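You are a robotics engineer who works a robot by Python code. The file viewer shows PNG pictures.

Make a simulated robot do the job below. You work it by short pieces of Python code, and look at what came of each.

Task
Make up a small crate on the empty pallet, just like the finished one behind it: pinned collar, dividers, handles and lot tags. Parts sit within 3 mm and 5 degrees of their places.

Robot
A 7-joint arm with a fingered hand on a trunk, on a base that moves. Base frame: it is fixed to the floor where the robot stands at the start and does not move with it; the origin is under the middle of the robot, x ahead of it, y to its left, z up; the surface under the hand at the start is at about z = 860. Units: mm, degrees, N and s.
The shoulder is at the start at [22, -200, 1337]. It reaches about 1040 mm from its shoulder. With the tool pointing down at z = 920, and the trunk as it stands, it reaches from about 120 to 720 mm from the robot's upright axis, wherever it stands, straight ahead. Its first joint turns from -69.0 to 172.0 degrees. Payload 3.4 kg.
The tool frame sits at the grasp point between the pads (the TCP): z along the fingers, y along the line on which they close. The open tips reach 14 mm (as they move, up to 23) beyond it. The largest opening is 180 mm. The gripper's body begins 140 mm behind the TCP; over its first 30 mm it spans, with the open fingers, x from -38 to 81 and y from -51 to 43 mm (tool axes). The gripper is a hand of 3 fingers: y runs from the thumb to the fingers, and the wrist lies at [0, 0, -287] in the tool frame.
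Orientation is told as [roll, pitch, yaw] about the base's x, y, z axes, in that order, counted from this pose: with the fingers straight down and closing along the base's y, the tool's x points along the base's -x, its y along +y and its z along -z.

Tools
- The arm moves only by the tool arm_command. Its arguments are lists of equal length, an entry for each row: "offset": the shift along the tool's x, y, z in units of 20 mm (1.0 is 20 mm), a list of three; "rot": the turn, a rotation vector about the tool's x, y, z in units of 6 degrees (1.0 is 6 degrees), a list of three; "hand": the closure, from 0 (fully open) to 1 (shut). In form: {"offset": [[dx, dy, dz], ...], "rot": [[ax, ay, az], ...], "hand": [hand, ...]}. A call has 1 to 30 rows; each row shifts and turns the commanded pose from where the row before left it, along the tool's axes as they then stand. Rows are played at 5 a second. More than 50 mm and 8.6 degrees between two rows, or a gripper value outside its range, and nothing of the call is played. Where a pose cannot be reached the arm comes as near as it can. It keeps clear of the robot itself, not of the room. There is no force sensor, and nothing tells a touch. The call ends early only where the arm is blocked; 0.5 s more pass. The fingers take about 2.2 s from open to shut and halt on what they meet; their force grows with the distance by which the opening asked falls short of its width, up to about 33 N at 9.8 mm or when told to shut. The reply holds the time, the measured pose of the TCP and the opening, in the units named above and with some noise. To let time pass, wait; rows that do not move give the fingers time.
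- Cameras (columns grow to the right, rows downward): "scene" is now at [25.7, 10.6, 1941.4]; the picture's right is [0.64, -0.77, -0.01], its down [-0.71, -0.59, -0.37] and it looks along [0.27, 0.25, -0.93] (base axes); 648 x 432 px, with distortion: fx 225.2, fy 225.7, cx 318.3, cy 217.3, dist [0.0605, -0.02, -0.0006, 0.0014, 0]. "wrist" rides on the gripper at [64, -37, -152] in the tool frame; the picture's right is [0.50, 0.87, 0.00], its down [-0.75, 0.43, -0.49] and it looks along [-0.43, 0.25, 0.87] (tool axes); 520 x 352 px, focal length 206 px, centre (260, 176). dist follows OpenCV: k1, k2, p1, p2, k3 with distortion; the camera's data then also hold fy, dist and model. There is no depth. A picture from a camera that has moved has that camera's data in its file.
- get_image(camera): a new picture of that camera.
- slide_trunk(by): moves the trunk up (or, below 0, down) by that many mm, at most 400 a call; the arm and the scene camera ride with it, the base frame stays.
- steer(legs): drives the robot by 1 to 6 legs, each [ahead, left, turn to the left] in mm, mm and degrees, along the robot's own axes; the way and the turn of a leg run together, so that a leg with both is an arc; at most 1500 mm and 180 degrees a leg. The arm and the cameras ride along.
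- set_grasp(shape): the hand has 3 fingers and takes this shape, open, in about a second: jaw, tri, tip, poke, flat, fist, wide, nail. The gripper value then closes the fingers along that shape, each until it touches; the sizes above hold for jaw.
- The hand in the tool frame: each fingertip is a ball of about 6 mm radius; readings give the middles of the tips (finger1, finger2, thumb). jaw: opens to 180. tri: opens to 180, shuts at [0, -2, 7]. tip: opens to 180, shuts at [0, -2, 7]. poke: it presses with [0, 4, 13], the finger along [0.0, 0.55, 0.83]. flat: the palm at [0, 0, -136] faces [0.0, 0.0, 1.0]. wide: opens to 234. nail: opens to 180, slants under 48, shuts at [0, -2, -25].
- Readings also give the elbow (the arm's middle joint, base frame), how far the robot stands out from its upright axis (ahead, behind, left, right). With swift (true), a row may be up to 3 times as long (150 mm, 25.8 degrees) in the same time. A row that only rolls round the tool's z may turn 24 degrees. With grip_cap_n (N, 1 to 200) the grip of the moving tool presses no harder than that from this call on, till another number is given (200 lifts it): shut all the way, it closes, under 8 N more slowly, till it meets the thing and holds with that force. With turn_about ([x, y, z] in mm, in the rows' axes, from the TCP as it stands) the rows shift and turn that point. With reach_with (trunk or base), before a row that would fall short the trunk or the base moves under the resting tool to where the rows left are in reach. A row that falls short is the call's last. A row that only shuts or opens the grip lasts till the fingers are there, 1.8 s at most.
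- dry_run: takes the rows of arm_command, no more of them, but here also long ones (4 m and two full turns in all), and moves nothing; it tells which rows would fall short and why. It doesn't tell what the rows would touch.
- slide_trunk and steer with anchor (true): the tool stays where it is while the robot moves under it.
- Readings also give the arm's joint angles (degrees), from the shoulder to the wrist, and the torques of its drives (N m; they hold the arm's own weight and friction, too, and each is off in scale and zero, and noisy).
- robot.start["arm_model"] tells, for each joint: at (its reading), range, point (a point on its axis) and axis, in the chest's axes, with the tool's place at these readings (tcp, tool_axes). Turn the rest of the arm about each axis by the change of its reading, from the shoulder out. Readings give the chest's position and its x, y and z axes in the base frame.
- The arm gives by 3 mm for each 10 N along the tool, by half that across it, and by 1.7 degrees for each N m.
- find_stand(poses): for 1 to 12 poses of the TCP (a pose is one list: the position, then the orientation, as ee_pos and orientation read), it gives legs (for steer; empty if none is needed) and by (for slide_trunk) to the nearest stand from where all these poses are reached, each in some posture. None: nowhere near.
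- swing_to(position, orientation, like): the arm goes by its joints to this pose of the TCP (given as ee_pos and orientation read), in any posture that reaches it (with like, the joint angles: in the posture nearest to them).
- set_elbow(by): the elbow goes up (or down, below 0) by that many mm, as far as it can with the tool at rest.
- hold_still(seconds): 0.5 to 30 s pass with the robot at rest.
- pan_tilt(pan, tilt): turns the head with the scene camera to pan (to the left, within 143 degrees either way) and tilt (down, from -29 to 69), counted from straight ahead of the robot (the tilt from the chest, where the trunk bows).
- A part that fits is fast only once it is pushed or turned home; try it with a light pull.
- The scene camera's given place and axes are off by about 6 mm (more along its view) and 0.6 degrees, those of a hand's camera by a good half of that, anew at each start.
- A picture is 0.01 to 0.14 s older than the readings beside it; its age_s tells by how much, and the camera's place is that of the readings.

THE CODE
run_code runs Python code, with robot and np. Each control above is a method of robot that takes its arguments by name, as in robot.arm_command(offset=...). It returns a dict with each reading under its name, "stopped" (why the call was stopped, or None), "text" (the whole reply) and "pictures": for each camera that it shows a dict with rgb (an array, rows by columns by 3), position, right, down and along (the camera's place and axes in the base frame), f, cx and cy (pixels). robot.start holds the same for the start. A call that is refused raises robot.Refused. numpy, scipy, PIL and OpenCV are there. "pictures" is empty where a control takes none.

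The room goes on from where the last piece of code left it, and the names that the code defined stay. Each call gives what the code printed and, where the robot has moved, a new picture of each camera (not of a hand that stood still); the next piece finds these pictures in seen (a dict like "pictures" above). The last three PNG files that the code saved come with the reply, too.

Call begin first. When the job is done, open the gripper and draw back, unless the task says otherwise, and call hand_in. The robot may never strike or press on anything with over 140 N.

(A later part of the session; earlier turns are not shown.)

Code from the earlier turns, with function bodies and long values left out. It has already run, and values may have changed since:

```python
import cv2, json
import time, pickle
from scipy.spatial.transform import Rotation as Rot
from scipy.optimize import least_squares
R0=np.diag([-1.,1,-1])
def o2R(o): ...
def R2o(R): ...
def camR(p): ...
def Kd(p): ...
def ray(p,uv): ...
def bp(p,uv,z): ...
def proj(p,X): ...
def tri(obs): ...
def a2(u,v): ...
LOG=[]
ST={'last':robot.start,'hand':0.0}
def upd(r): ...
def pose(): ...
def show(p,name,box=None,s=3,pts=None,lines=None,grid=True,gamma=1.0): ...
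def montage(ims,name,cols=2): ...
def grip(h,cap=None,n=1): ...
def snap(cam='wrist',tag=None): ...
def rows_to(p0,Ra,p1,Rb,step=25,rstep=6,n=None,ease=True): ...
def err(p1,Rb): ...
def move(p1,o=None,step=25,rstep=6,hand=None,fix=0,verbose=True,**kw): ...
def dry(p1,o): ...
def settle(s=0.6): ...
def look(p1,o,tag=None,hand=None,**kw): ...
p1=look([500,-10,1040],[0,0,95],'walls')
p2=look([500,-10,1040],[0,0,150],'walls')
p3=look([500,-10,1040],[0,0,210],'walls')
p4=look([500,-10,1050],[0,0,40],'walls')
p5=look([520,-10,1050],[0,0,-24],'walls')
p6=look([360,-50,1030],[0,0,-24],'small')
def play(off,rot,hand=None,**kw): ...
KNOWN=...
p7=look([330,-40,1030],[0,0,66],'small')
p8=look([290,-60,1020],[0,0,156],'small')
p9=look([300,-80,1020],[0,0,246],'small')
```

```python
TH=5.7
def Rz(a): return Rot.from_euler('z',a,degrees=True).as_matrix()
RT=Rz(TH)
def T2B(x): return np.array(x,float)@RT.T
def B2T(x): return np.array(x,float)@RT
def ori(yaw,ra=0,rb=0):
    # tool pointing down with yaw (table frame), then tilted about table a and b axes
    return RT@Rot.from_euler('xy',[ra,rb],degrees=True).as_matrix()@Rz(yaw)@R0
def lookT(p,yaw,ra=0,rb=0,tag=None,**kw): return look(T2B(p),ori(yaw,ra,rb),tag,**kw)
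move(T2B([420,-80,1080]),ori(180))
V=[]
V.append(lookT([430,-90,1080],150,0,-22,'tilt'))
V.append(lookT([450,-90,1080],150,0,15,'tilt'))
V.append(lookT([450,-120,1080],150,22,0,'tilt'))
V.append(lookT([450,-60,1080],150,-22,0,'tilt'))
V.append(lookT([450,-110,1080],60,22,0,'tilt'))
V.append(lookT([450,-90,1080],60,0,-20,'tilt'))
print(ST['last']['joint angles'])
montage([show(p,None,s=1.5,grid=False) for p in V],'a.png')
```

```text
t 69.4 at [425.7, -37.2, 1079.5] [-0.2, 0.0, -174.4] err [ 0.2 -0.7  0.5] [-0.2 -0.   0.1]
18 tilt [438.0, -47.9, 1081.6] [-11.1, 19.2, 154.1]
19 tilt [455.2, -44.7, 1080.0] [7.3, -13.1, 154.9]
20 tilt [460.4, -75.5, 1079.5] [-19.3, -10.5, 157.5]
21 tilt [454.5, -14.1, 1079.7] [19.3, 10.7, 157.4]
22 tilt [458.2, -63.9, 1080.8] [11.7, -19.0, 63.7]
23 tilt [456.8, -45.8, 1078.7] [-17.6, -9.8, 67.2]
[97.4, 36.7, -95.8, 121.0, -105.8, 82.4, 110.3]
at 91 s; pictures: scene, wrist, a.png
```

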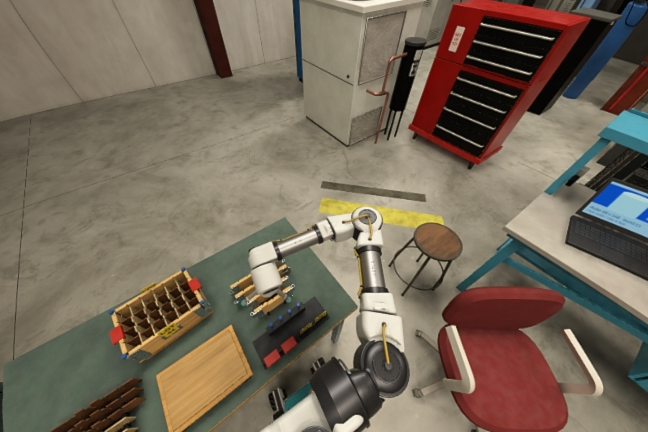

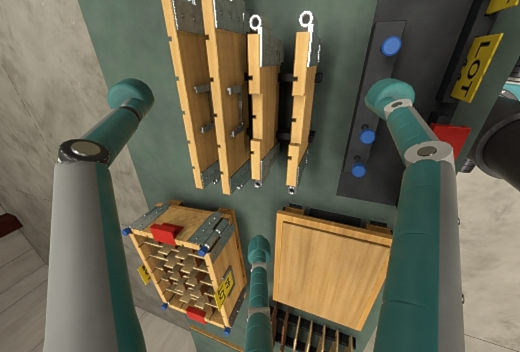

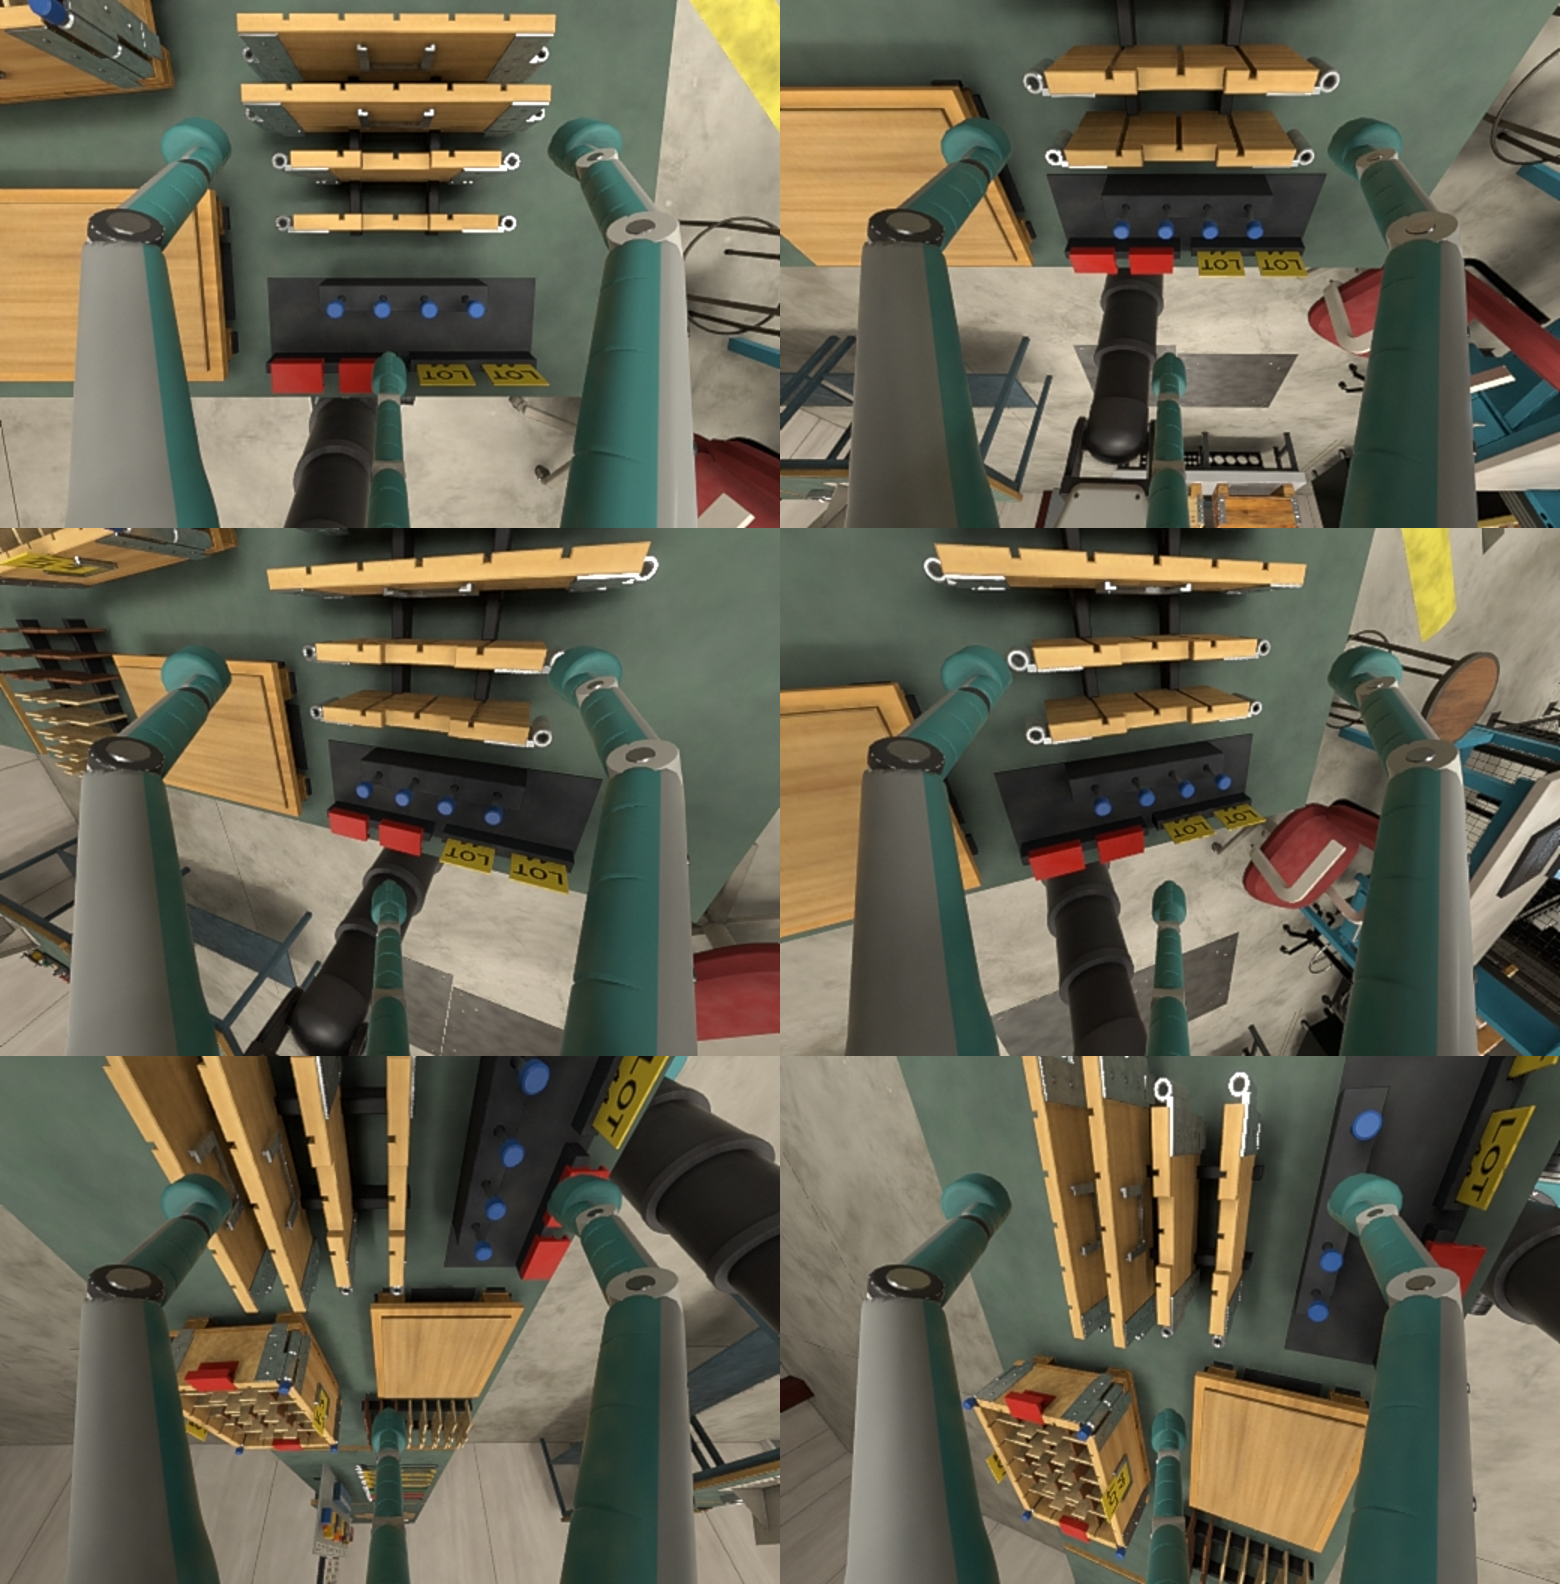

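```python
def d3(X,Y,s=3,x0=0,y0=0): return (x0+X/s-.5,y0+Y/s-.5)
P=LOG
def bpT(i,XY,z,s=3): return B2T(bp(P[i],d3(*XY,s),z))
for n,i,pts,z in [('S1',13,[(397,156),(964,154),(960,203),(405,203),(595,180),(773,180),(373,176),(992,173)],958),
 ('S2',13,[(443,329),(944,328),(940,367),(450,367),(967,342)],958),
 ('L1',13,[(382,464),(1023,465),(1019,497),(390,495),(485,492),(594,492),(703,492),(812,492),(921,492)],958),
 ('L2',13,[(420,574),(1001,576),(997,603),(428,601)],958),
 ('mat',16,[(426,132),(1231,137)],884),('mat',15,[(704,569)],884),('mat',17,[(914,623),(715,623)],884),
 ('pal',15,[(523,668),(896,669),(865,944),(598,943)],897),('palin',15,[(548,695),(871,695)],903),
 ('pins',16,[(617,171),(771,171),(925,171),(1078,172)],951)]:
    print(n,[bpT(i,q,z).round(1).tolist() for q in pts])
def triT(*obs):
    X,e=tri([(P[i],d3(*q)) for i,q in obs]); return B2T(X),e
print(triT((16,(426,132)),(15,(704,569)),(10,(607,552))))
print(triT((16,(1231,137)),(17,(914,623)),(10,(1162,508)),(9,(1297,32))))
print(triT((16,(1378,485)),(17,(675,772))))
print(triT((15,(896,669)),(10,(573,738)),(11,(167,380))))
print(triT((15,(523,668)),(9,(679,616)),(12,(932,590)),(13,(1168,268))))
```

```text
S1 [[435.7, -193.3, 958.0], [434.8, -1.0, 958.0], [449.4, -0.3, 958.0], [449.8, -194.8, 958.0], [442.7, -126.9, 958.0], [442.5, -65.5, 958.0], [441.6, -203.5, 958.0], [440.3, 9.3, 958.0]]
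S2 [[492.7, -193.0, 958.0], [491.7, -0.3, 958.0], [506.7, 0.1, 958.0], [507.4, -194.1, 958.0], [497.0, 9.3, 958.0]]
L1 [[549.3, -234.5, 958.0], [548.4, 40.8, 958.0], [563.7, 42.0, 958.0], [564.2, -235.7, 958.0], [562.5, -193.1, 958.0], [562.2, -144.9, 958.0], [562.0, -96.9, 958.0], [561.7, -49.0, 958.0], [561.5, -1.2, 958.0]]
L2 [[606.0, -234.4, 958.0], [605.3, 41.5, 958.0], [621.0, 42.3, 958.0], [621.8, -235.0, 958.0]]
mat [[371.5, 52.7, 884.0], [373.7, -264.9, 884.0]]
mat [[370.2, 48.2, 884.0]]
mat [[370.7, -259.1, 884.0], [253.9, -260.2, 884.0]]
pal [[482.7, 111.7, 897.0], [255.9, 111.9, 897.0], [253.5, 422.5, 897.0], [482.1, 421.8, 897.0]]
palin [[468.5, 128.0, 903.0], [270.7, 127.5, 903.0]]
pins [[358.4, -36.3, 951.0], [359.0, -84.1, 951.0], [359.6, -131.9, 951.0], [359.9, -179.5, 951.0]]
(array([373.4,  63.6, 860.1]), [0.7, 0.25, 0.45])
(array([ 375.5, -276.9,  863.9]), [0.55, 1.09, 0.27, 1.47])
(array([ 213. , -421.9,  858.9]), [1.04, 0.71])
(array([257.4, 104.5, 904.8]), [0.27, 1.3, 2.25])
(array([477.1, 105.5, 901.8]), [1.64, 3.56, 1.58, 3.96])
at 91 s; pictures: none, as the robot has not moved
```

```python
from scipy.ndimage import map_coordinates, gaussian_filter
HE=np.zeros(7)
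def cp(p,he=None):
    he=HE if he is None else he
    if p.get('cam')!='wrist': return p
    Rc=camR(p); U,_,Vt=np.linalg.svd(Rc); Rc=U@Vt
    R2=Rc@Rot.from_rotvec(np.radians(he[3:6])).as_matrix()
    q=dict(p); q['position']=np.array(p['position'])+Rc@he[:3]; q['right'],q['down'],q['along']=R2.T; q['f']=p['f']+he[6]; q['cam']='corr'
    return q
MOPEN=np.zeros((352,520),np.uint8)
for poly in [[(103,74),(157,74),(158,105),(140,125),(114,162),(137,290),(152,352),(38,352),(50,160),(53,136),(78,133),(104,110)],
             [(360,76),(419,74),(419,110),(437,136),(457,140),(469,352),(370,352),(398,175),(398,150),(361,112)],
             [(243,231),(275,231),(278,352),(239,352)]]:
    cv2.fillPoly(MOPEN,[np.array(poly,np.int32)],1)
def gray(p,ch=None):
    key='_g%s'%ch
    if key not in p:
        im=p['rgb'].astype(float)
        g={None:im@[.4,.5,.1],'r':im[...,0],'g':im[...,1],'b':im[...,2],'rb':im[...,0]-im[...,2],'br':im[...,2]-im[...,0],'rg':im[...,0]-im[...,1]}[ch]
        p[key]=g
    return p[key]
def edge_pts(p,A,B,Ins,search=3.0,sp=3.0,ch=None,pol=1,thr=8,mask=None,he=None):
    # A,B,Ins in base frame. Ins = a point on the inside; pol=1: inside brighter; 0: either
    q=cp(p,he)
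    if ((np.array([A,B])-q['position'])@q['along']).min()<30: return np.zeros((0,2))
    a,b,c=proj(q,[A,B,Ins]); L=np.linalg.norm(b-a)
    if L<2: return np.zeros((0,2))
    t=(b-a)/L; n=np.array([-t[1],t[0]])
    if (c-a)@n>0: n=-n   # n points outward
    N=max(1,int(L/sp)); C=a+np.outer((np.arange(N)+.5)/N,b-a)
    h,w=p['rgb'].shape[:2]; m=search+3
    ok=(C[:,0]>m)&(C[:,0]<w-1-m)&(C[:,1]>m)&(C[:,1]<h-1-m); C=C[ok]
    mk=p.get('mask',MOPEN if p['cam']=='wrist' else None) if mask is None else mask
    if mk is not None and len(C): C=C[mk[C[:,1].round().astype(int),C[:,0].round().astype(int)]==0]
    if not len(C): return np.zeros((0,2))
    ss=np.arange(-search-1,search+1.01,.25)
    G=C[:,None,None,:]+ss[None,:,None,None]*n+np.array([-1,0,1.])[None,None,:,None]*t*min(1,L/4)
    I=map_coordinates(gray(p,ch),[G[...,1],G[...,0]],order=3,mode='nearest').mean(2)
    D=(I[:,:-4]-I[:,4:]); sd=ss[2:-2]
    D=np.abs(D) if pol==0 else D*pol
    out=[]
    for k in range(len(C)):
        j=D[k].argmax()
        if j==0 or j==len(sd)-1 or D[k,j]<thr: continue
        y0,y1,y2=D[k,j-1:j+2]; s=sd[j]+.25*.5*(y0-y2)/(y0-2*y1+y2-1e-9)
        out.append(C[k]+s*n)
    return np.array(out).reshape(-1,2)
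def line_res(q,A,B,uv):
    # signed pixel distance from projected line
    n=np.cross(A-q['position'],B-q['position'])@camR(q)
    n=n/np.linalg.norm(n[:2])
    return (uv[:,0]-q['cx'])*n[0]+(uv[:,1]-q['cy'])*n[1]+q['f']*n[2]
def L2B(pr,loc):
    # pr: a,b,z,yaw in table frame
    return T2B(np.array(loc,float)@Rz(pr[3]).T+np.array(pr[:3]))
def rect_edges(pr,spec):
    ha,hb=pr[4]/2,pr[5]/2; E=[]
    for side,lo,hi in spec:
        if side=='a+': e=[[ha,lo,0],[ha,hi,0],[ha-5,(lo+hi)/2,0]]
        if side=='a-': e=[[-ha,lo,0],[-ha,hi,0],[-ha+5,(lo+hi)/2,0]]
        if side=='b+': e=[[lo,hb,0],[hi,hb,0],[(lo+hi)/2,hb-5,0]]
        if side=='b-': e=[[lo,-hb,0],[hi,-hb,0],[(lo+hi)/2,-hb+5,0]]
        E.append(L2B(pr,e))
    return E
specS=[('a+',-92,-54),('a+',54,92),('a+',-44,-35),('a+',35,44),('a-',-62,-35),('a-',35,62),('b+',-4,5),('b-',-4,5)]
specL=[('a+',-134,-102),('a+',-90,-54),('a+',-42,-6),('a+',6,42),('a+',54,90),('a+',102,134),('a-',-100,-36),('a-',36,100),('b+',-3,5),('b-',-3,5)]
OB={'S1':[np.array([442.4,-97.3,958,0.2,14.5,193.5]),specS,1],'S2':[np.array([499.6,-96.8,958,0.2,14.5,193.5]),specS,1],
    'L1':[np.array([556.4,-96.6,958,0.2,15,276.5]),specL,1],'L2':[np.array([613.5,-96.4,958,0.2,15,276.5]),specL,1],
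    'mat':[np.array([310,-106.5,861,0.2,128,340.]),[('a+',-165,-130),('a+',130,165),('b+',-20,60),('b-',-20,60)],-1]}
def fit_all(OB,ids,he0,fit_he=True,search=3,fixf=True,percam=0,verbose=True):
    obs=[]
    for i in ids:
        for k,(pr,spec,pol) in OB.items():
            for j,(A,B,I) in enumerate(rect_edges(pr,spec)):
                uv=edge_pts(P[i],A,B,I,search=search,pol=pol,he=he0)
                if len(uv): obs.append((i,k,j,uv))
    keys=list(OB)
    x0=np.r_[he0,np.concatenate([OB[k][0] for k in keys])]
    def f(x,split=False):
        he=x[:7] if fit_he else he0
        Q={i:cp(P[i],he) for i in ids}
        E={k:rect_edges(x[7+6*n:13+6*n],OB[k][1]) for n,k in enumerate(keys)}
        rs=[line_res(Q[i],E[k][j][0],E[k][j][1],uv) for i,k,j,uv in obs]
        if split: return rs
        return np.r_[np.concatenate(rs),(x[6]-he0[6])*(100 if fixf else .01),(x-x0)*1e-3]
    s=least_squares(f,x0,loss='cauchy',f_scale=0.4)
    rs=f(s.x,True)
    for n,k in enumerate(keys): OB[k][0]=s.x[7+6*n:13+6*n]
    if verbose:
        print('HE',np.round(s.x[:7],2).tolist(),'med',np.median(np.abs(np.concatenate(rs))).round(3),'n',sum(map(len,rs)))
    return s.x[:7],obs,rs
ids=list(range(9,24))
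he=HE.copy()
for s_ in (4,3,2): he,obs,rs=fit_all(OB,ids,he,search=s_)
for k in OB: print(k,np.round(OB[k][0],2).tolist())
for i in ids:
    r_=[r for o,r in zip(obs,rs) if o[0]==i]
    if r_: r_=np.concatenate(r_); print(i,len(r_),np.median(np.abs(r_)).round(2),end=' | ')
```

```text
HE [1.41, -0.24, -0.38, -0.32, 0.04, -0.36, 0.0] med 0.358 n 2897
HE [0.34, 0.8, 2.12, -0.04, 0.19, -0.24, -0.0] med 0.392 n 3158
HE [0.47, 0.93, 2.23, -0.01, 0.14, -0.22, -0.0] med 0.393 n 3170
S1 [442.63, -96.17, 967.28, 0.69, 13.96, 185.52]
S2 [497.3, -95.69, 967.02, 0.69, 14.12, 185.46]
L1 [551.98, -95.79, 966.96, 0.63, 14.16, 266.08]
L2 [607.16, -94.57, 966.12, 0.51, 14.16, 263.55]
mat [309.08, -107.93, 860.8, 0.54, 127.83, 343.18]
9 271 0.77 | 10 269 0.27 | 11 241 0.16 | 12 272 0.59 | 13 244 1.44 | 14 273 0.38 | 15 176 0.11 | 16 37 0.74 | 17 47 0.7 | 18 291 0.33 | 19 121 1.4 | 20 215 1.48 | 21 216 0.24 | 22 242 0.08 | 23 255 0.36 |
at 91 s; pictures: none, as the robot has not moved
```

```python
def rect_poly(pr):
    ha,hb=pr[4]/2,pr[5]/2
    return L2B(pr,[[ha,hb,0],[ha,-hb,0],[-ha,-hb,0],[-ha,hb,0],[ha,hb,0]])
def ov(i,OB,he=None,obs=None,name=None,s=3,box=None,**kw):
    q=cp(P[i],he)
    pts=None if obs is None else np.concatenate([o[3] for o in obs if o[0]==i])
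    return show(P[i],name,box=box,s=s,lines=[proj(q,rect_poly(v[0])) for v in OB.values()],pts=pts,**kw)
ov(13,OB,he,obs,'a.png',s=5,box=(100,30,380,220)); ov(20,OB,he,obs,'b.png',s=4,box=(150,0,460,240))
for i in ids:
    r=P[i]['read']; R=o2R(r['orientation'])
    print(i,np.round(R.T@(P[i]['position']-np.array(r['ee_pos'])),1),np.round(R.T@P[i]['along'],4).tolist(),P[i]['age_s'],P[i]['f'])
```

```text
9 [  64.6  -37.5 -152.3] [-0.4262, 0.2468, 0.8704] 0.036 205.9
10 [  63.4  -37.4 -152.9] [-0.4275, 0.2469, 0.8697] 0.032 205.9
11 [  62.9  -37.7 -154. ] [-0.4268, 0.2452, 0.8705] 0.027 205.9
12 [  64.8  -36.7 -153.3] [-0.425, 0.2466, 0.8709] 0.017 205.9
13 [  62.7  -35.8 -153.8] [-0.4256, 0.244, 0.8714] 0.029 205.9
14 [  64.   -36.3 -151.8] [-0.4248, 0.2483, 0.8706] 0.027 205.9
15 [  62.3  -37.9 -153.4] [-0.4265, 0.2474, 0.87] 0.018 205.9
16 [  63.8  -37.4 -152.2] [-0.4273, 0.2469, 0.8697] 0.046 205.9
17 [  65.4  -35.7 -153.6] [-0.4243, 0.2459, 0.8715] 0.023 205.9
18 [  62.3  -37.9 -152.7] [-0.427, 0.2456, 0.8703] 0.015 205.9
19 [  64.1  -38.9 -152.7] [-0.4248, 0.2447, 0.8716] 0.045 205.9
20 [  64.8  -38.1 -152.2] [-0.4266, 0.2442, 0.8708] 0.041 205.9
21 [  63.   -35.7 -153.3] [-0.425, 0.2466, 0.8709] 0.037 205.9
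22 [  64.4  -37.5 -152. ] [-0.4247, 0.2466, 0.8711] 0.014 205.9
23 [  63.5  -37.2 -154.7] [-0.4232, 0.2459, 0.872] 0.027 205.9
at 91 s; pictures: a.png, b.png
```

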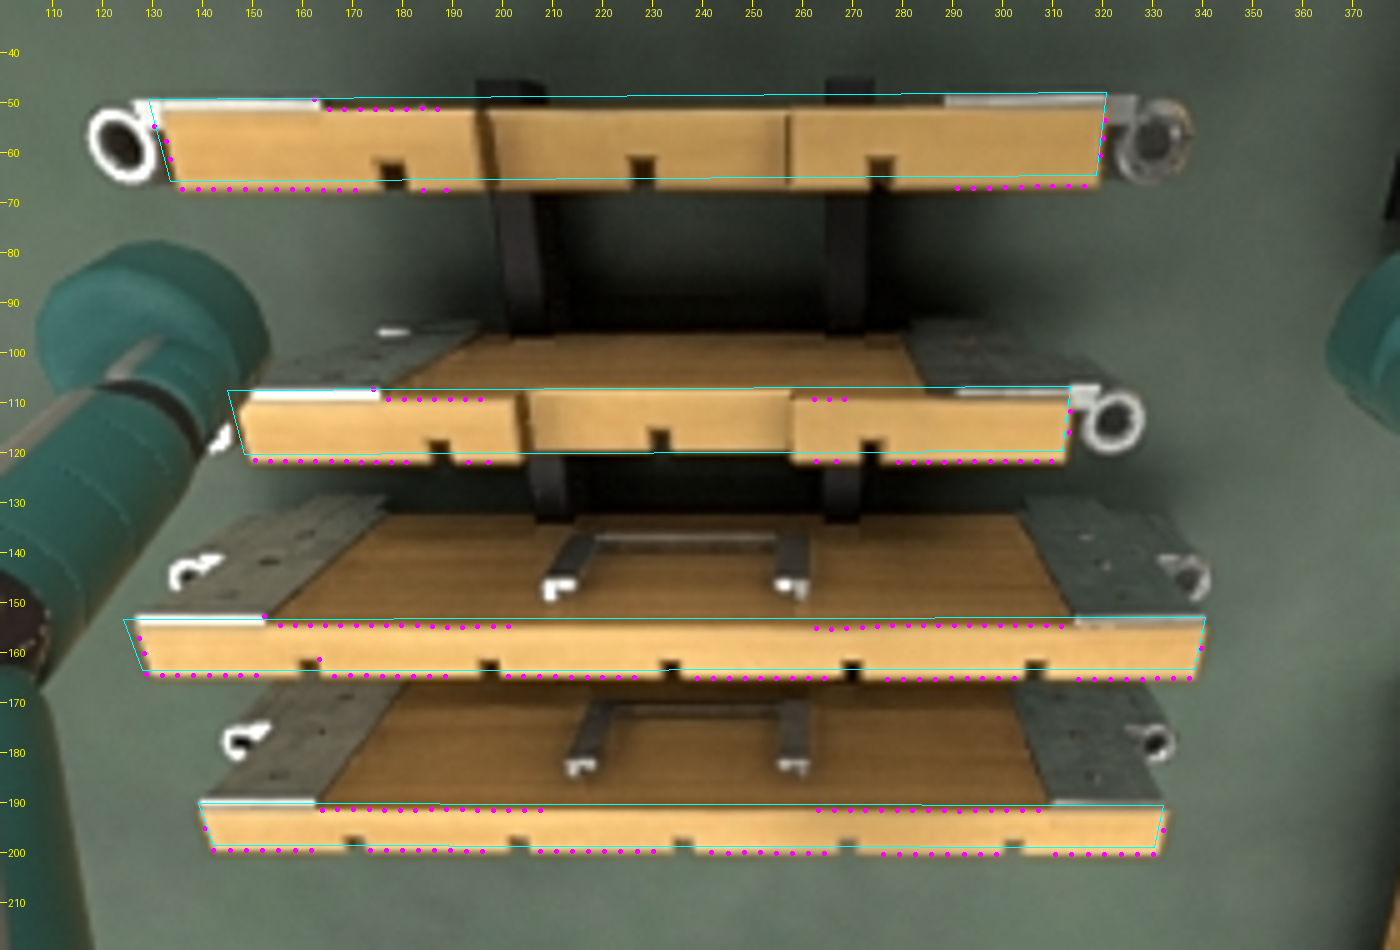

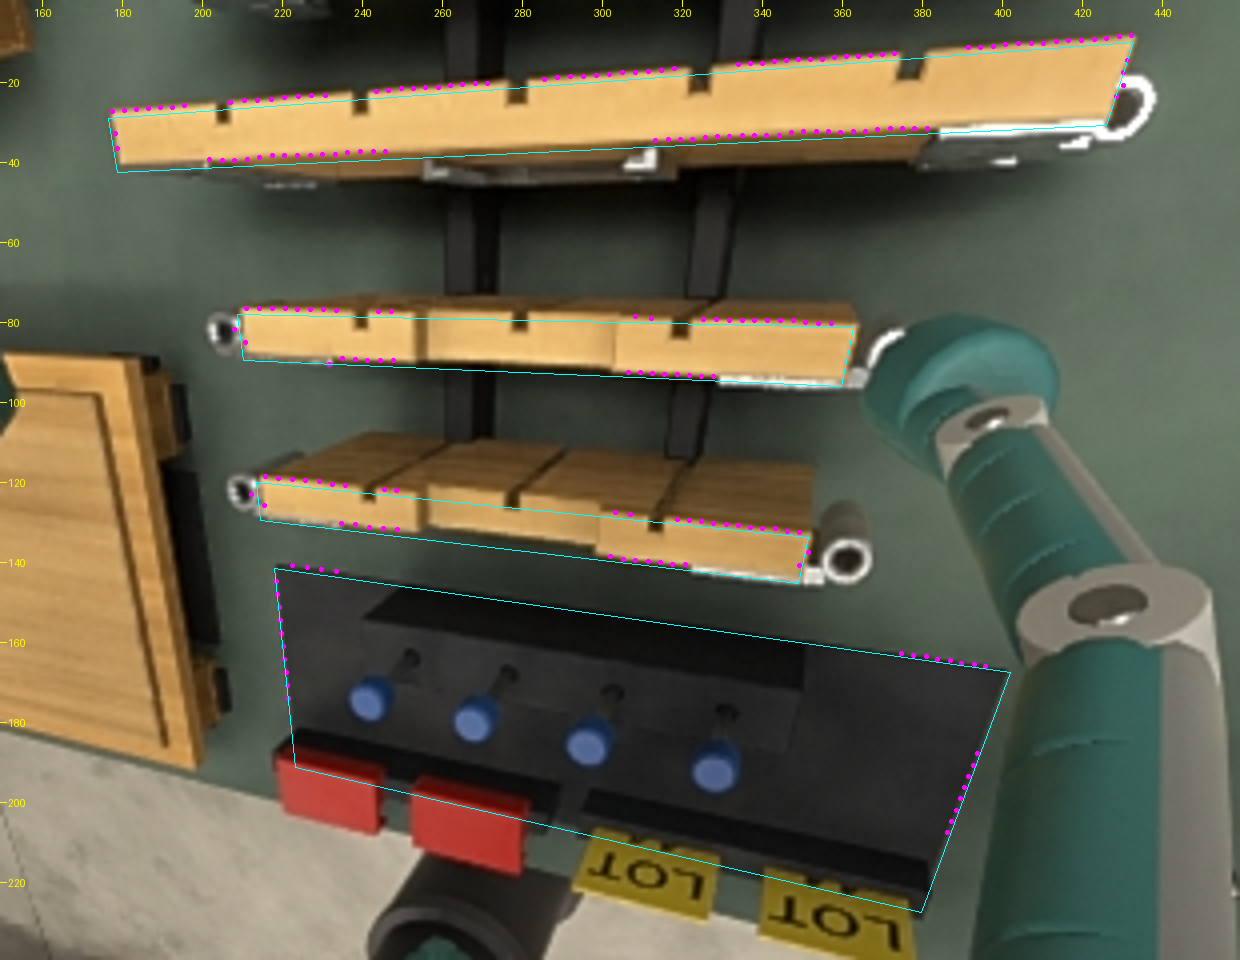

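```python
from scipy.sparse import lil_matrix
def cp2(p,he,d):
    q=cp(p,he); q=dict(q)
    R2=Rot.from_rotvec(np.radians(d[3:6])).as_matrix()@camR(q)
    q['position']=q['position']+d[:3]; q['right'],q['down'],q['along']=R2.T
    return q
def fit_free(OB,obs,ids,he0,sp=1.0,sr=0.15,fixf=True,sig=0.3):
    keys=list(OB); nk=len(keys)
    x0=np.r_[he0,np.concatenate([OB[k][0] for k in keys]),np.zeros(6*len(ids))]
    def f(x,split=False):
        D=x[7+6*nk:].reshape(-1,6)
        Q={i:cp2(P[i],x[:7],D[n]) for n,i in enumerate(ids)}
        E={k:rect_edges(x[7+6*n:13+6*n],OB[k][1]) for n,k in enumerate(keys)}
        rs=[line_res(Q[i],E[k][j][0],E[k][j][1],uv) for i,k,j,uv in obs]
        if split: return rs
        r=np.concatenate([a/max(1,np.sqrt(len(a)/2)) for a in rs])/sig
        wt=np.concatenate([np.full(len(a),max(1,np.sqrt(len(a)/2))) for a in rs])
        r=r/ (1+(r*wt/2)**2)**.25
        return np.r_[r,(x[6]-he0[6])*(100 if fixf else .01),(D/[sp,sp,sp,sr,sr,sr]).ravel(),(x-x0)*1e-3]
    s=least_squares(f,x0,max_nfev=25)
    rs=f(s.x,True)
    cov=np.linalg.inv(s.jac.T@s.jac)
    print('HE',np.round(s.x[:7],2).tolist(),'sd',np.sqrt(np.diag(cov)[:7]).round(2).tolist(),'med',np.median(np.abs(np.concatenate(rs))).round(3))
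    return s.x[:7],{k:s.x[7+6*n:13+6*n] for n,k in enumerate(keys)},s.x[7+6*nk:].reshape(-1,6)
he,obs,rs=fit_all(OB,ids,he,search=3.5)
t0=time.time()
he2,O2,D=fit_free(OB,obs,ids,he,fixf=False)
print(time.time()-t0)
for k in O2: print(k,np.round(O2[k],2).tolist())
for n,i in enumerate(ids):
    r=P[i]['read']; R=o2R(r['orientation'])
    dd=np.array(r['ee_pos'])+R@[63.8,-37.2,-153.0]-P[i]['position']
    print(i,D[n].round(2).tolist(),' read-cam',dd.round(1))
```

```text
HE [1.73, 1.47, 3.27, 0.18, -0.12, -0.38, -0.0] med 0.454 n 3263
HE [0.76, -0.88, 2.31, -0.25, -0.04, -0.2, -0.04] sd [0.37, 0.74, 1.47, 0.06, 0.09, 0.14, 0.37] med 0.097
42.13899803161621
S1 [443.09, -96.2, 965.94, 0.47, 14.0, 185.93]
S2 [497.99, -95.7, 965.85, 0.47, 14.1, 185.79]
L1 [552.87, -95.35, 965.76, 0.44, 14.14, 265.54]
L2 [607.68, -94.73, 965.7, 0.42, 14.12, 265.04]
mat [314.45, -107.11, 860.79, 0.44, 118.48, 341.93]
9 [-0.86, 0.01, 0.68, 0.06, -0.04, 0.04]  read-cam [-0.3  0.8  0.7]
10 [0.39, 0.34, -0.26, 0.1, -0.0, -0.06]  read-cam [ 0.2 -0.4  0.1]
11 [0.5, -0.25, -0.78, -0.04, -0.11, -0.03]  read-cam [ 1. -0. -1.]
12 [0.97, 0.2, -0.25, -0.03, -0.05, -0.02]  read-cam [ 1.1  0.3 -0.3]
13 [-0.54, 0.02, 0.05, -0.06, 0.1, 0.07]  read-cam [-1.6 -0.8 -0.8]
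14 [0.67, 0.34, 1.07, -0.01, -0.03, 0.04]  read-cam [-0.2 -0.9  1.2]
15 [0.23, -0.18, -0.12, -0.09, 0.07, 0.09]  read-cam [-1.3 -1.1 -0.4]
16 [0.71, 0.35, 0.53, 0.05, -0.09, -0.11]  read-cam [-0.1 -0.2  0.8]
17 [-0.66, 0.09, -0.6, -0.03, 0.15, -0.1]  read-cam [-2.1 -0.8 -0.5]
18 [0.59, -0.53, -0.15, -0.06, -0.01, -0.06]  read-cam [ 0.9 -1.3  0.6]
19 [-1.23, 0.07, -0.67, -0.19, 0.06, 0.07]  read-cam [-0.9 -1.5  0.5]
20 [-0.75, 0.02, 0.56, -0.05, 0.06, 0.08]  read-cam [-1.3 -0.7  0.6]
21 [0.58, 0.22, -0.13, 0.04, -0.01, -0.14]  read-cam [ 1.4  0.8 -0.6]
22 [0.04, -0.75, 0.6, 0.0, -0.03, 0.1]  read-cam [0.  0.2 1.2]
23 [-0.62, 0.05, -0.51, 0.02, 0.01, 0.09]  read-cam [ 0.4 -0.2 -1.7]
at 91 s; pictures: none, as the robot has not moved
```

```python
HE=he2.copy(); HE[6]=0
for k in O2: OB[k][0]=O2[k]
OB['mat'][0][0]=309.7;OB['mat'][0][4]=128
move(T2B([440,-90,1130]),ori(150))
r=upd(robot.steer(legs=[[0,0,6.4],[0,280,0]])); print(r['text'])
r=upd(robot.pan_tilt(pan=0,tilt=62))
for i in range(5):
    r=settle(1); print(r['t'],r['ee_pos'],r['orientation'],r['chest position'],r['robot x, y, heading'])
```

```text
t 94.7 at [446.5, -44.8, 1132.0] [0.1, -0.1, 155.8] err [ 0.3 -1.1 -2. ] [ 0.1 -0.1 -0.1]
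t: 98.1
ee_pos: [416.7, 289.8, 1132.9]
orientation: [0.5, 0.2, 162.1]
grip_width: 180.3
shape: jaw
fingertips: [[82.5, 48.8, 7.7], [-82.9, 47.6, 7.7], [0.5, -95.8, 7.1]]
joint angles: [100.7, 34.6, -94.3, 104.5, -81.3, 89.5, 3.7]
joint torques: [27.75, 0.85, 7.21, -0.69, 0.45, -0.02, 0.12]
elbow: [362.3, -74.1, 1417.4]
trunk travel left (down, up): [-466.0, 76.0]
robot x, y, heading: [-30.1, 280.1, 6.2]
stands out: [555.0, 282.0, 266.0, 451.0]
chest position: [-27.1, 291.9, 1360.6]
chest axes: [[0.9941, 0.1083, -0.0056], [-0.1083, 0.9941, -0.0086], [0.0047, 0.0091, 0.9999]]
head pan, tilt: [-30.0, 50.0]
100.5 [417.2, 295.6, 1131.8] [0.6, 0.1, 162.2] [-25.8, 285.2, 1360.0] [-31.4, 284.2, 6.3]
101.5 [416.9, 295.8, 1132.0] [0.6, 0.2, 162.1] [-27.9, 292.4, 1358.8] [-31.3, 283.8, 6.3]
102.5 [417.9, 286.4, 1131.6] [0.4, -0.1, 161.9] [-26.4, 285.0, 1359.7] [-29.4, 281.4, 6.1]
103.5 [418.2, 277.8, 1133.0] [0.0, -0.1, 161.9] [-25.6, 275.1, 1359.4] [-27.4, 277.7, 6.4]
104.5 [419.2, 273.8, 1131.3] [-0.2, -0.2, 161.9] [-24.2, 268.3, 1359.3] [-27.4, 277.6, 6.4]
at 104 s; pictures: scene, wrist
```

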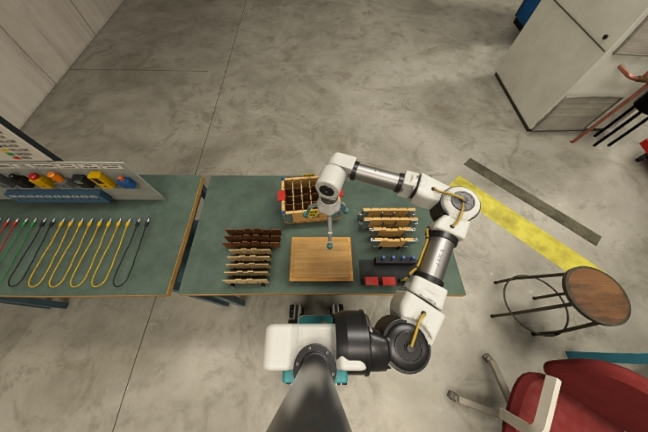

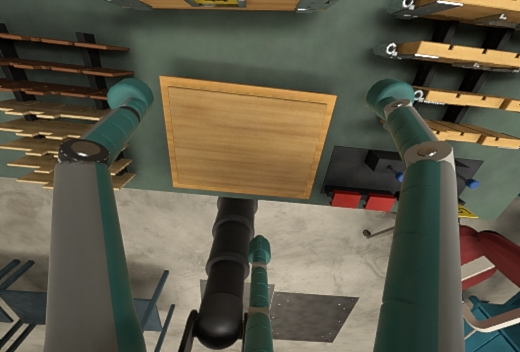

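```python
def still(maxn=30,dt=0.6,tol=0.2,verbose=False):
    prev=np.r_[ST['last']['ee_pos'],ST['last']['chest position']]
    for i in range(maxn):
        r=settle(dt); cur=np.r_[r['ee_pos'],r['chest position']]
        if verbose: print(r['t'],cur)
        if np.abs(cur-prev).max()<=tol+1e-6: return r
        prev=cur
    print('not still'); return r
def look(p1,o,tag=None,hand=None,**kw):
    move(p1,o,hand=hand,verbose=False,**kw); r=still(dt=0.5); p=snap('wrist',tag)
    print(p['id'],tag,'t',r['t'],B2T(r['ee_pos']),r['orientation'],'j',np.round(r['joint angles']).astype(int).tolist())
    return p
still(verbose=True,dt=1)
a=lookT([640,340,1110],150,0,-10,'model')
b=lookT([660,340,1100],60,0,0,'model')
c=lookT([660,300,1100],240,0,0,'model')
show(a,'a.png',gamma=.8);show(b,'b.png',gamma=.8);show(c,'c.png',gamma=.8)
```

```text
105.5 [ 417.1  279.  1131.5  -24.8  270.7 1360. ]
106.5 [ 418.1  282.7 1131.2  -25.4  275.1 1359.9]
107.5 [ 418.1  282.8 1131.2  -24.8  276.  1360.7]
108.5 [ 418.2  282.5 1131.3  -24.8  276.2 1360.7]
109.5 [ 418.2  282.4 1131.3  -24.8  276.2 1360.7]
24 model t 112.8 [ 640.6  340.7 1111.6] [-4.9, 8.7, 155.5] j [98, 12, -95, 65, -90, 84, -6]
25 model t 117.5 [ 658.6  340.6 1098.5] [0.2, -0.2, 65.6] j [95, 5, -94, 45, -84, 90, 70]
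  NOTE ['out of reach, approached as far as the arm can: row 22 (row 22: joint 3, 7 at its end (1 is at the shoulder); short by 1.0 mm and 5.0 degrees)']
  NOTE ['out of reach, approached as far as the arm can: row 1 (row 1: joint 3, 7 at its end (1 is at the shoulder); short by 0.0 mm and 5.0 degrees)']
26 model t 123.8 [ 662.2  313.7 1101.8] [-0.3, 0.5, -49.0] j [114, -1, -146, 51, -33, 70, 173]
at 124 s; pictures: scene, wrist, a.png, b.png, c.png
```

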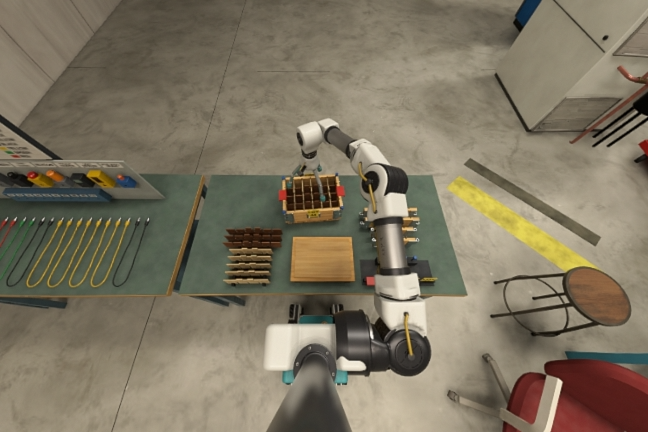

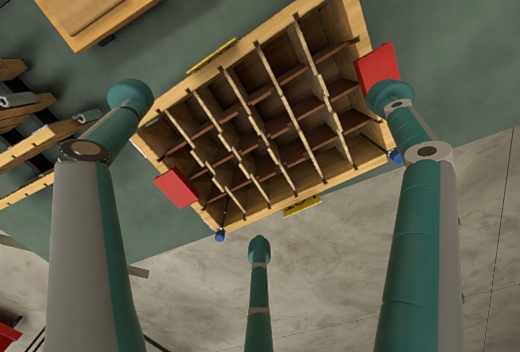

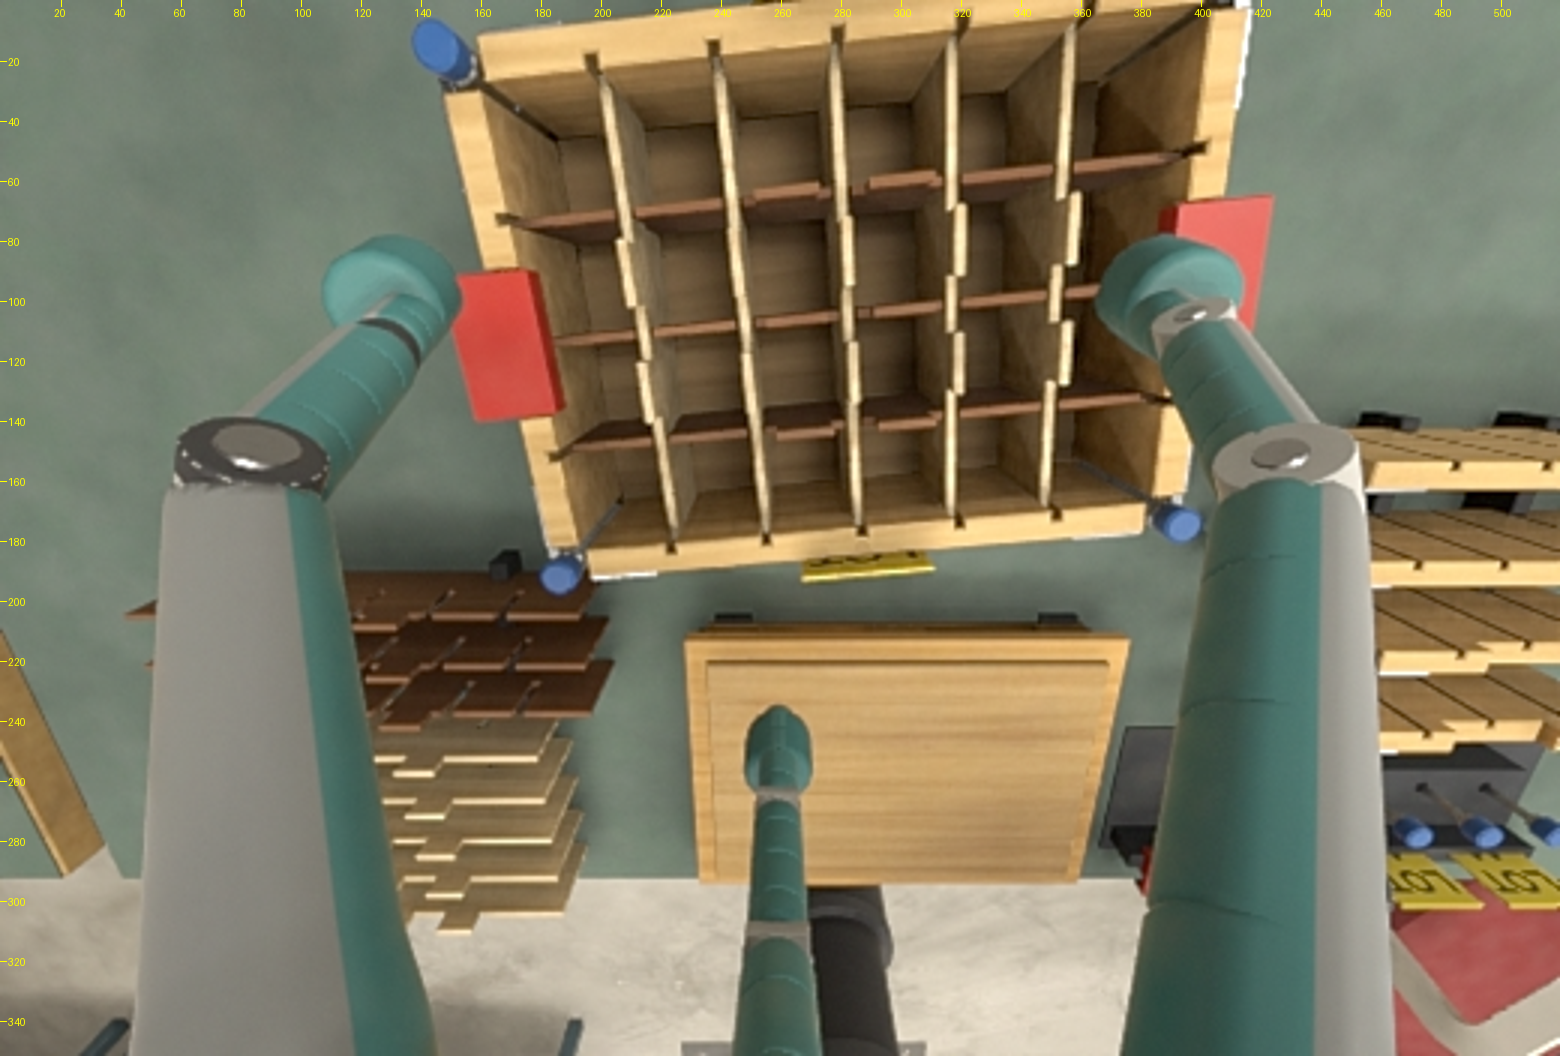

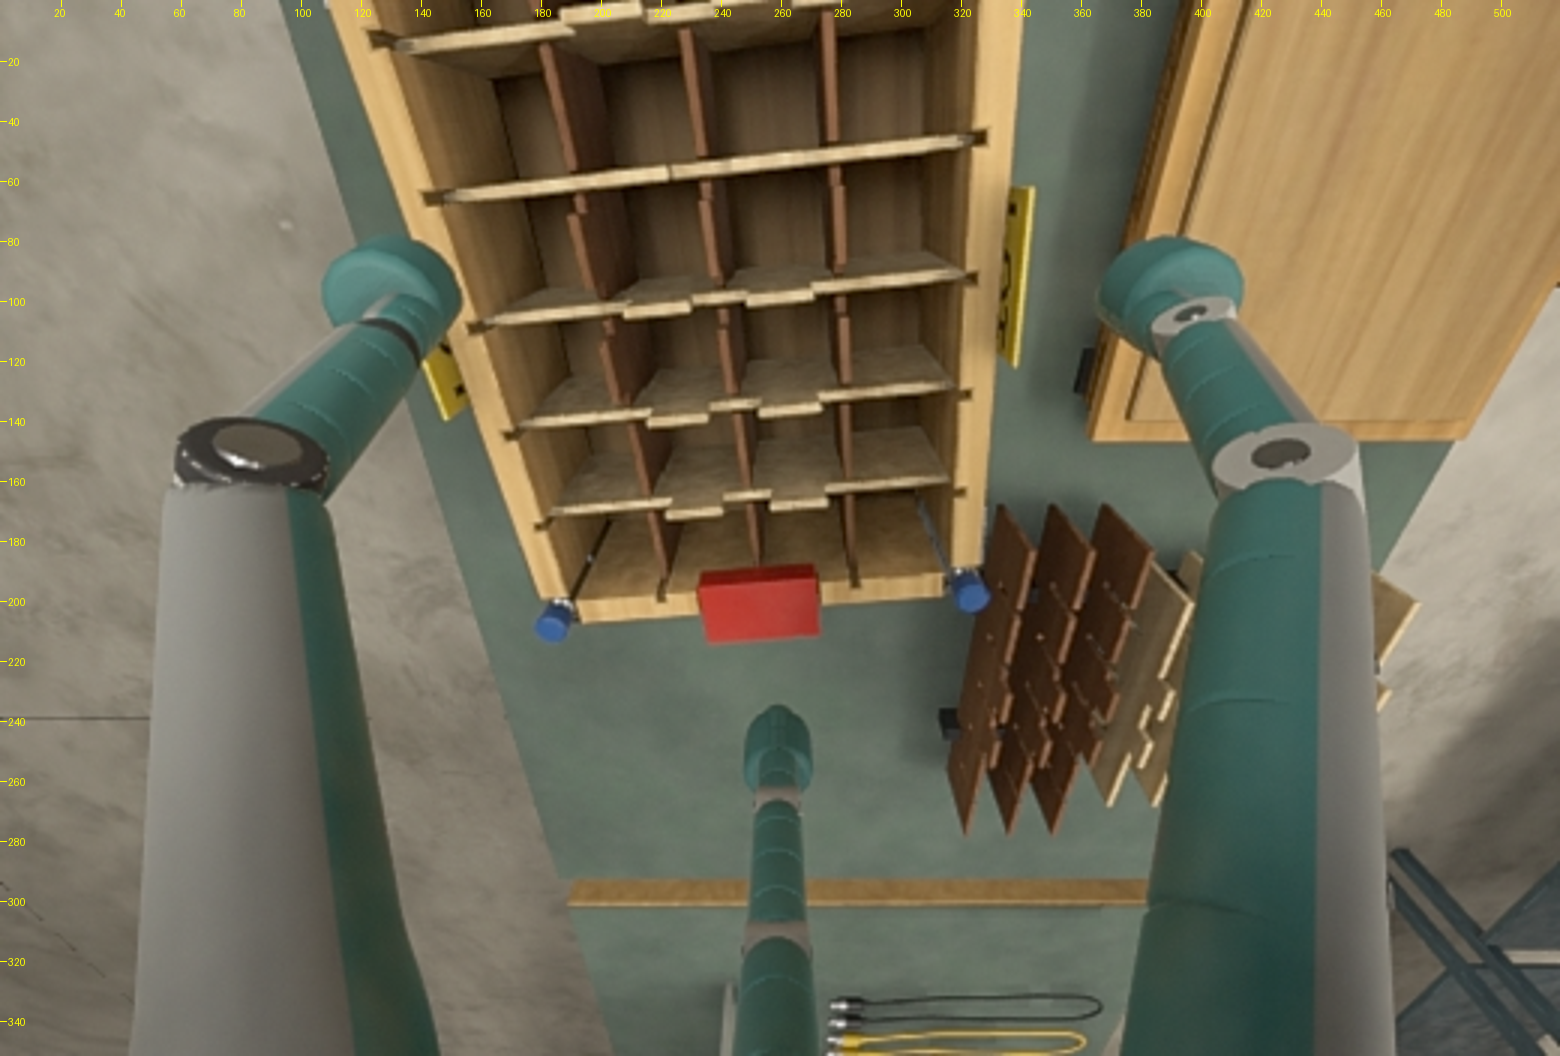

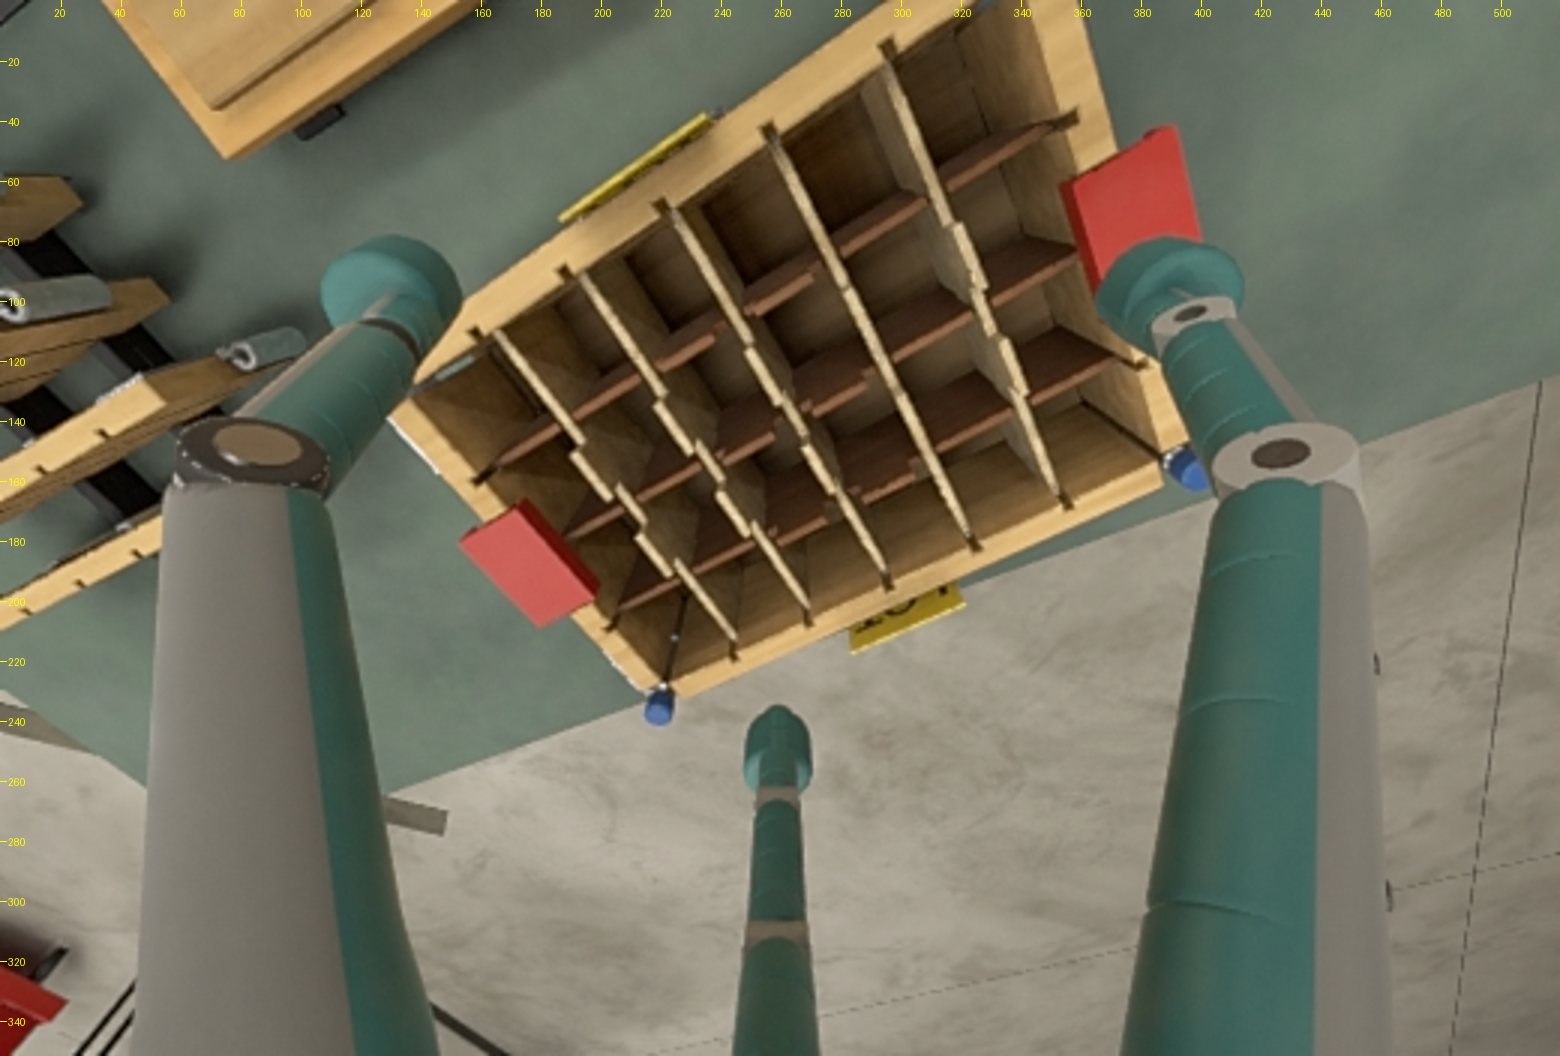

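```python
ST['yaw']=-54.7
def decomp(R,yaw_near):
    # R = RT * tilt * Rz(yaw) * R0
    M=RT.T@R@R0; z=M[:,2]
    ax=np.cross([0,0,1],z); s=np.linalg.norm(ax)
    tv=ax/s*np.arctan2(s,z[2]) if s>1e-9 else np.zeros(3)
    Y=Rot.from_rotvec(-tv).as_matrix()@M
    y=np.degrees(np.arctan2(Y[1,0],Y[0,0])); y+=360*np.round((yaw_near-y)/360)
    return y,np.degrees(tv[:2])
def ori(yaw,ra=0,rb=0):
    return RT@Rot.from_rotvec(np.radians([ra,rb,0])).as_matrix()@Rz(yaw)@R0
def cur():
    p,R=pose(); y,t=decomp(R,ST['yaw']); ST['yaw']=y
    return np.r_[B2T(p),y,t]
def path_rows(s0,s1,step=25,rstep=6,ease=True,ystep=None):
    d=s1-s0
    n=max(1,int(np.ceil(max(np.linalg.norm(d[:3])/step,np.linalg.norm(d[3:])/rstep))))
    w=np.ones(n)
    if ease and n>=3: w=np.r_[0.3,0.7,np.ones(n-1),0.7,0.3]
    s=np.r_[0,np.cumsum(w/w.sum())]
    off=[];rot=[]
    for i in range(len(w)):
        a=s0+d*s[i];b=s0+d*s[i+1]; Ra=ori(*a[3:]);Rb=ori(*b[3:])
        off.append((Ra.T@T2B(b[:3]-a[:3])/20).tolist()); rot.append((np.degrees(Rot.from_matrix(Ra.T@Rb).as_rotvec())/6).tolist())
    return off,rot
def go(p,yaw=None,ra=0,rb=0,step=25,rstep=6,hand=None,verbose=False,**kw):
    s0=cur(); s1=np.r_[p,s0[3] if yaw is None else yaw,ra,rb].astype(float)
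    off,rot=path_rows(s0,s1,step,rstep)
    h=ST['hand'] if hand is None else hand; ST['hand']=h
    for i in range(0,len(off),30):
        r=upd(robot.arm_command(offset=off[i:i+30],rot=rot[i:i+30],hand=[h]*len(off[i:i+30]),**kw))
        ST['yaw']=s0[3]+(s1[3]-s0[3])*min(1,(i+30)/len(off)); cur()
        extra=[l for l in r['text'].split('\n') if l.split(':')[0] not in KNOWN]
        if extra: print('  NOTE',extra)
        if r.get('stopped') or any('out of reach' in e for e in extra):
            raise RuntimeError('move ended early at %s'%cur())
    if verbose: print('t',r['t'],cur(),'err',s1-cur(),'j',np.round(r['joint angles']).astype(int).tolist())
    return r
def dryT(p,yaw,ra=0,rb=0):
    s0=cur(); s1=np.r_[p,yaw,ra,rb].astype(float); d=s1-s0
    off,rot=path_rows(s0,s1,max(1,np.linalg.norm(d[:3])/12),max(1,np.linalg.norm(d[3:])/12),ease=False)
    return robot.dry_run(offset=off,rot=rot,hand=[ST['hand']]*len(off))['text'].split('\nfingertips')[0]
def lookT(p,yaw,ra=0,rb=0,tag=None,**kw):
    go(p,yaw,ra,rb,**kw); r=still(dt=0.5); q=snap('wrist',tag)
    print(q['id'],tag,'t',r['t'],cur(),'j',np.round(r['joint angles']).astype(int).tolist())
    return q
go([560,300,1120],30,verbose=True)
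print(dryT([430,330,1060],0,0,-30))
print(dryT([430,330,1060],60,0,-40))
a=lookT([440,330,1070],60,0,-40,'model front')
show(a,'a.png',gamma=.8)
```

```text
t 127.9 [ 560.4  300.3 1118.8   29.9    0.2   -0.4] err [-0.4 -0.3  1.2  0.1 -0.2  0.4] j [115, 16, -121, 78, -61, 73, 112]
would fall short: row 12 (row 12: joint 6, 7 at its end (1 is at the shoulder); short by 6.0 mm and 2.0 degrees; another posture of the arm reaches the last pose; with reach_with the robot looks for a place from which the rows are in reach)
every row is in reach
27 model front t 131.4 [ 437.8  329.3 1071.9   60.1   -0.1  -39.7] j [125, 0, -122, 125, -113, 68, 161]
at 131 s; pictures: scene, wrist, a.png
```

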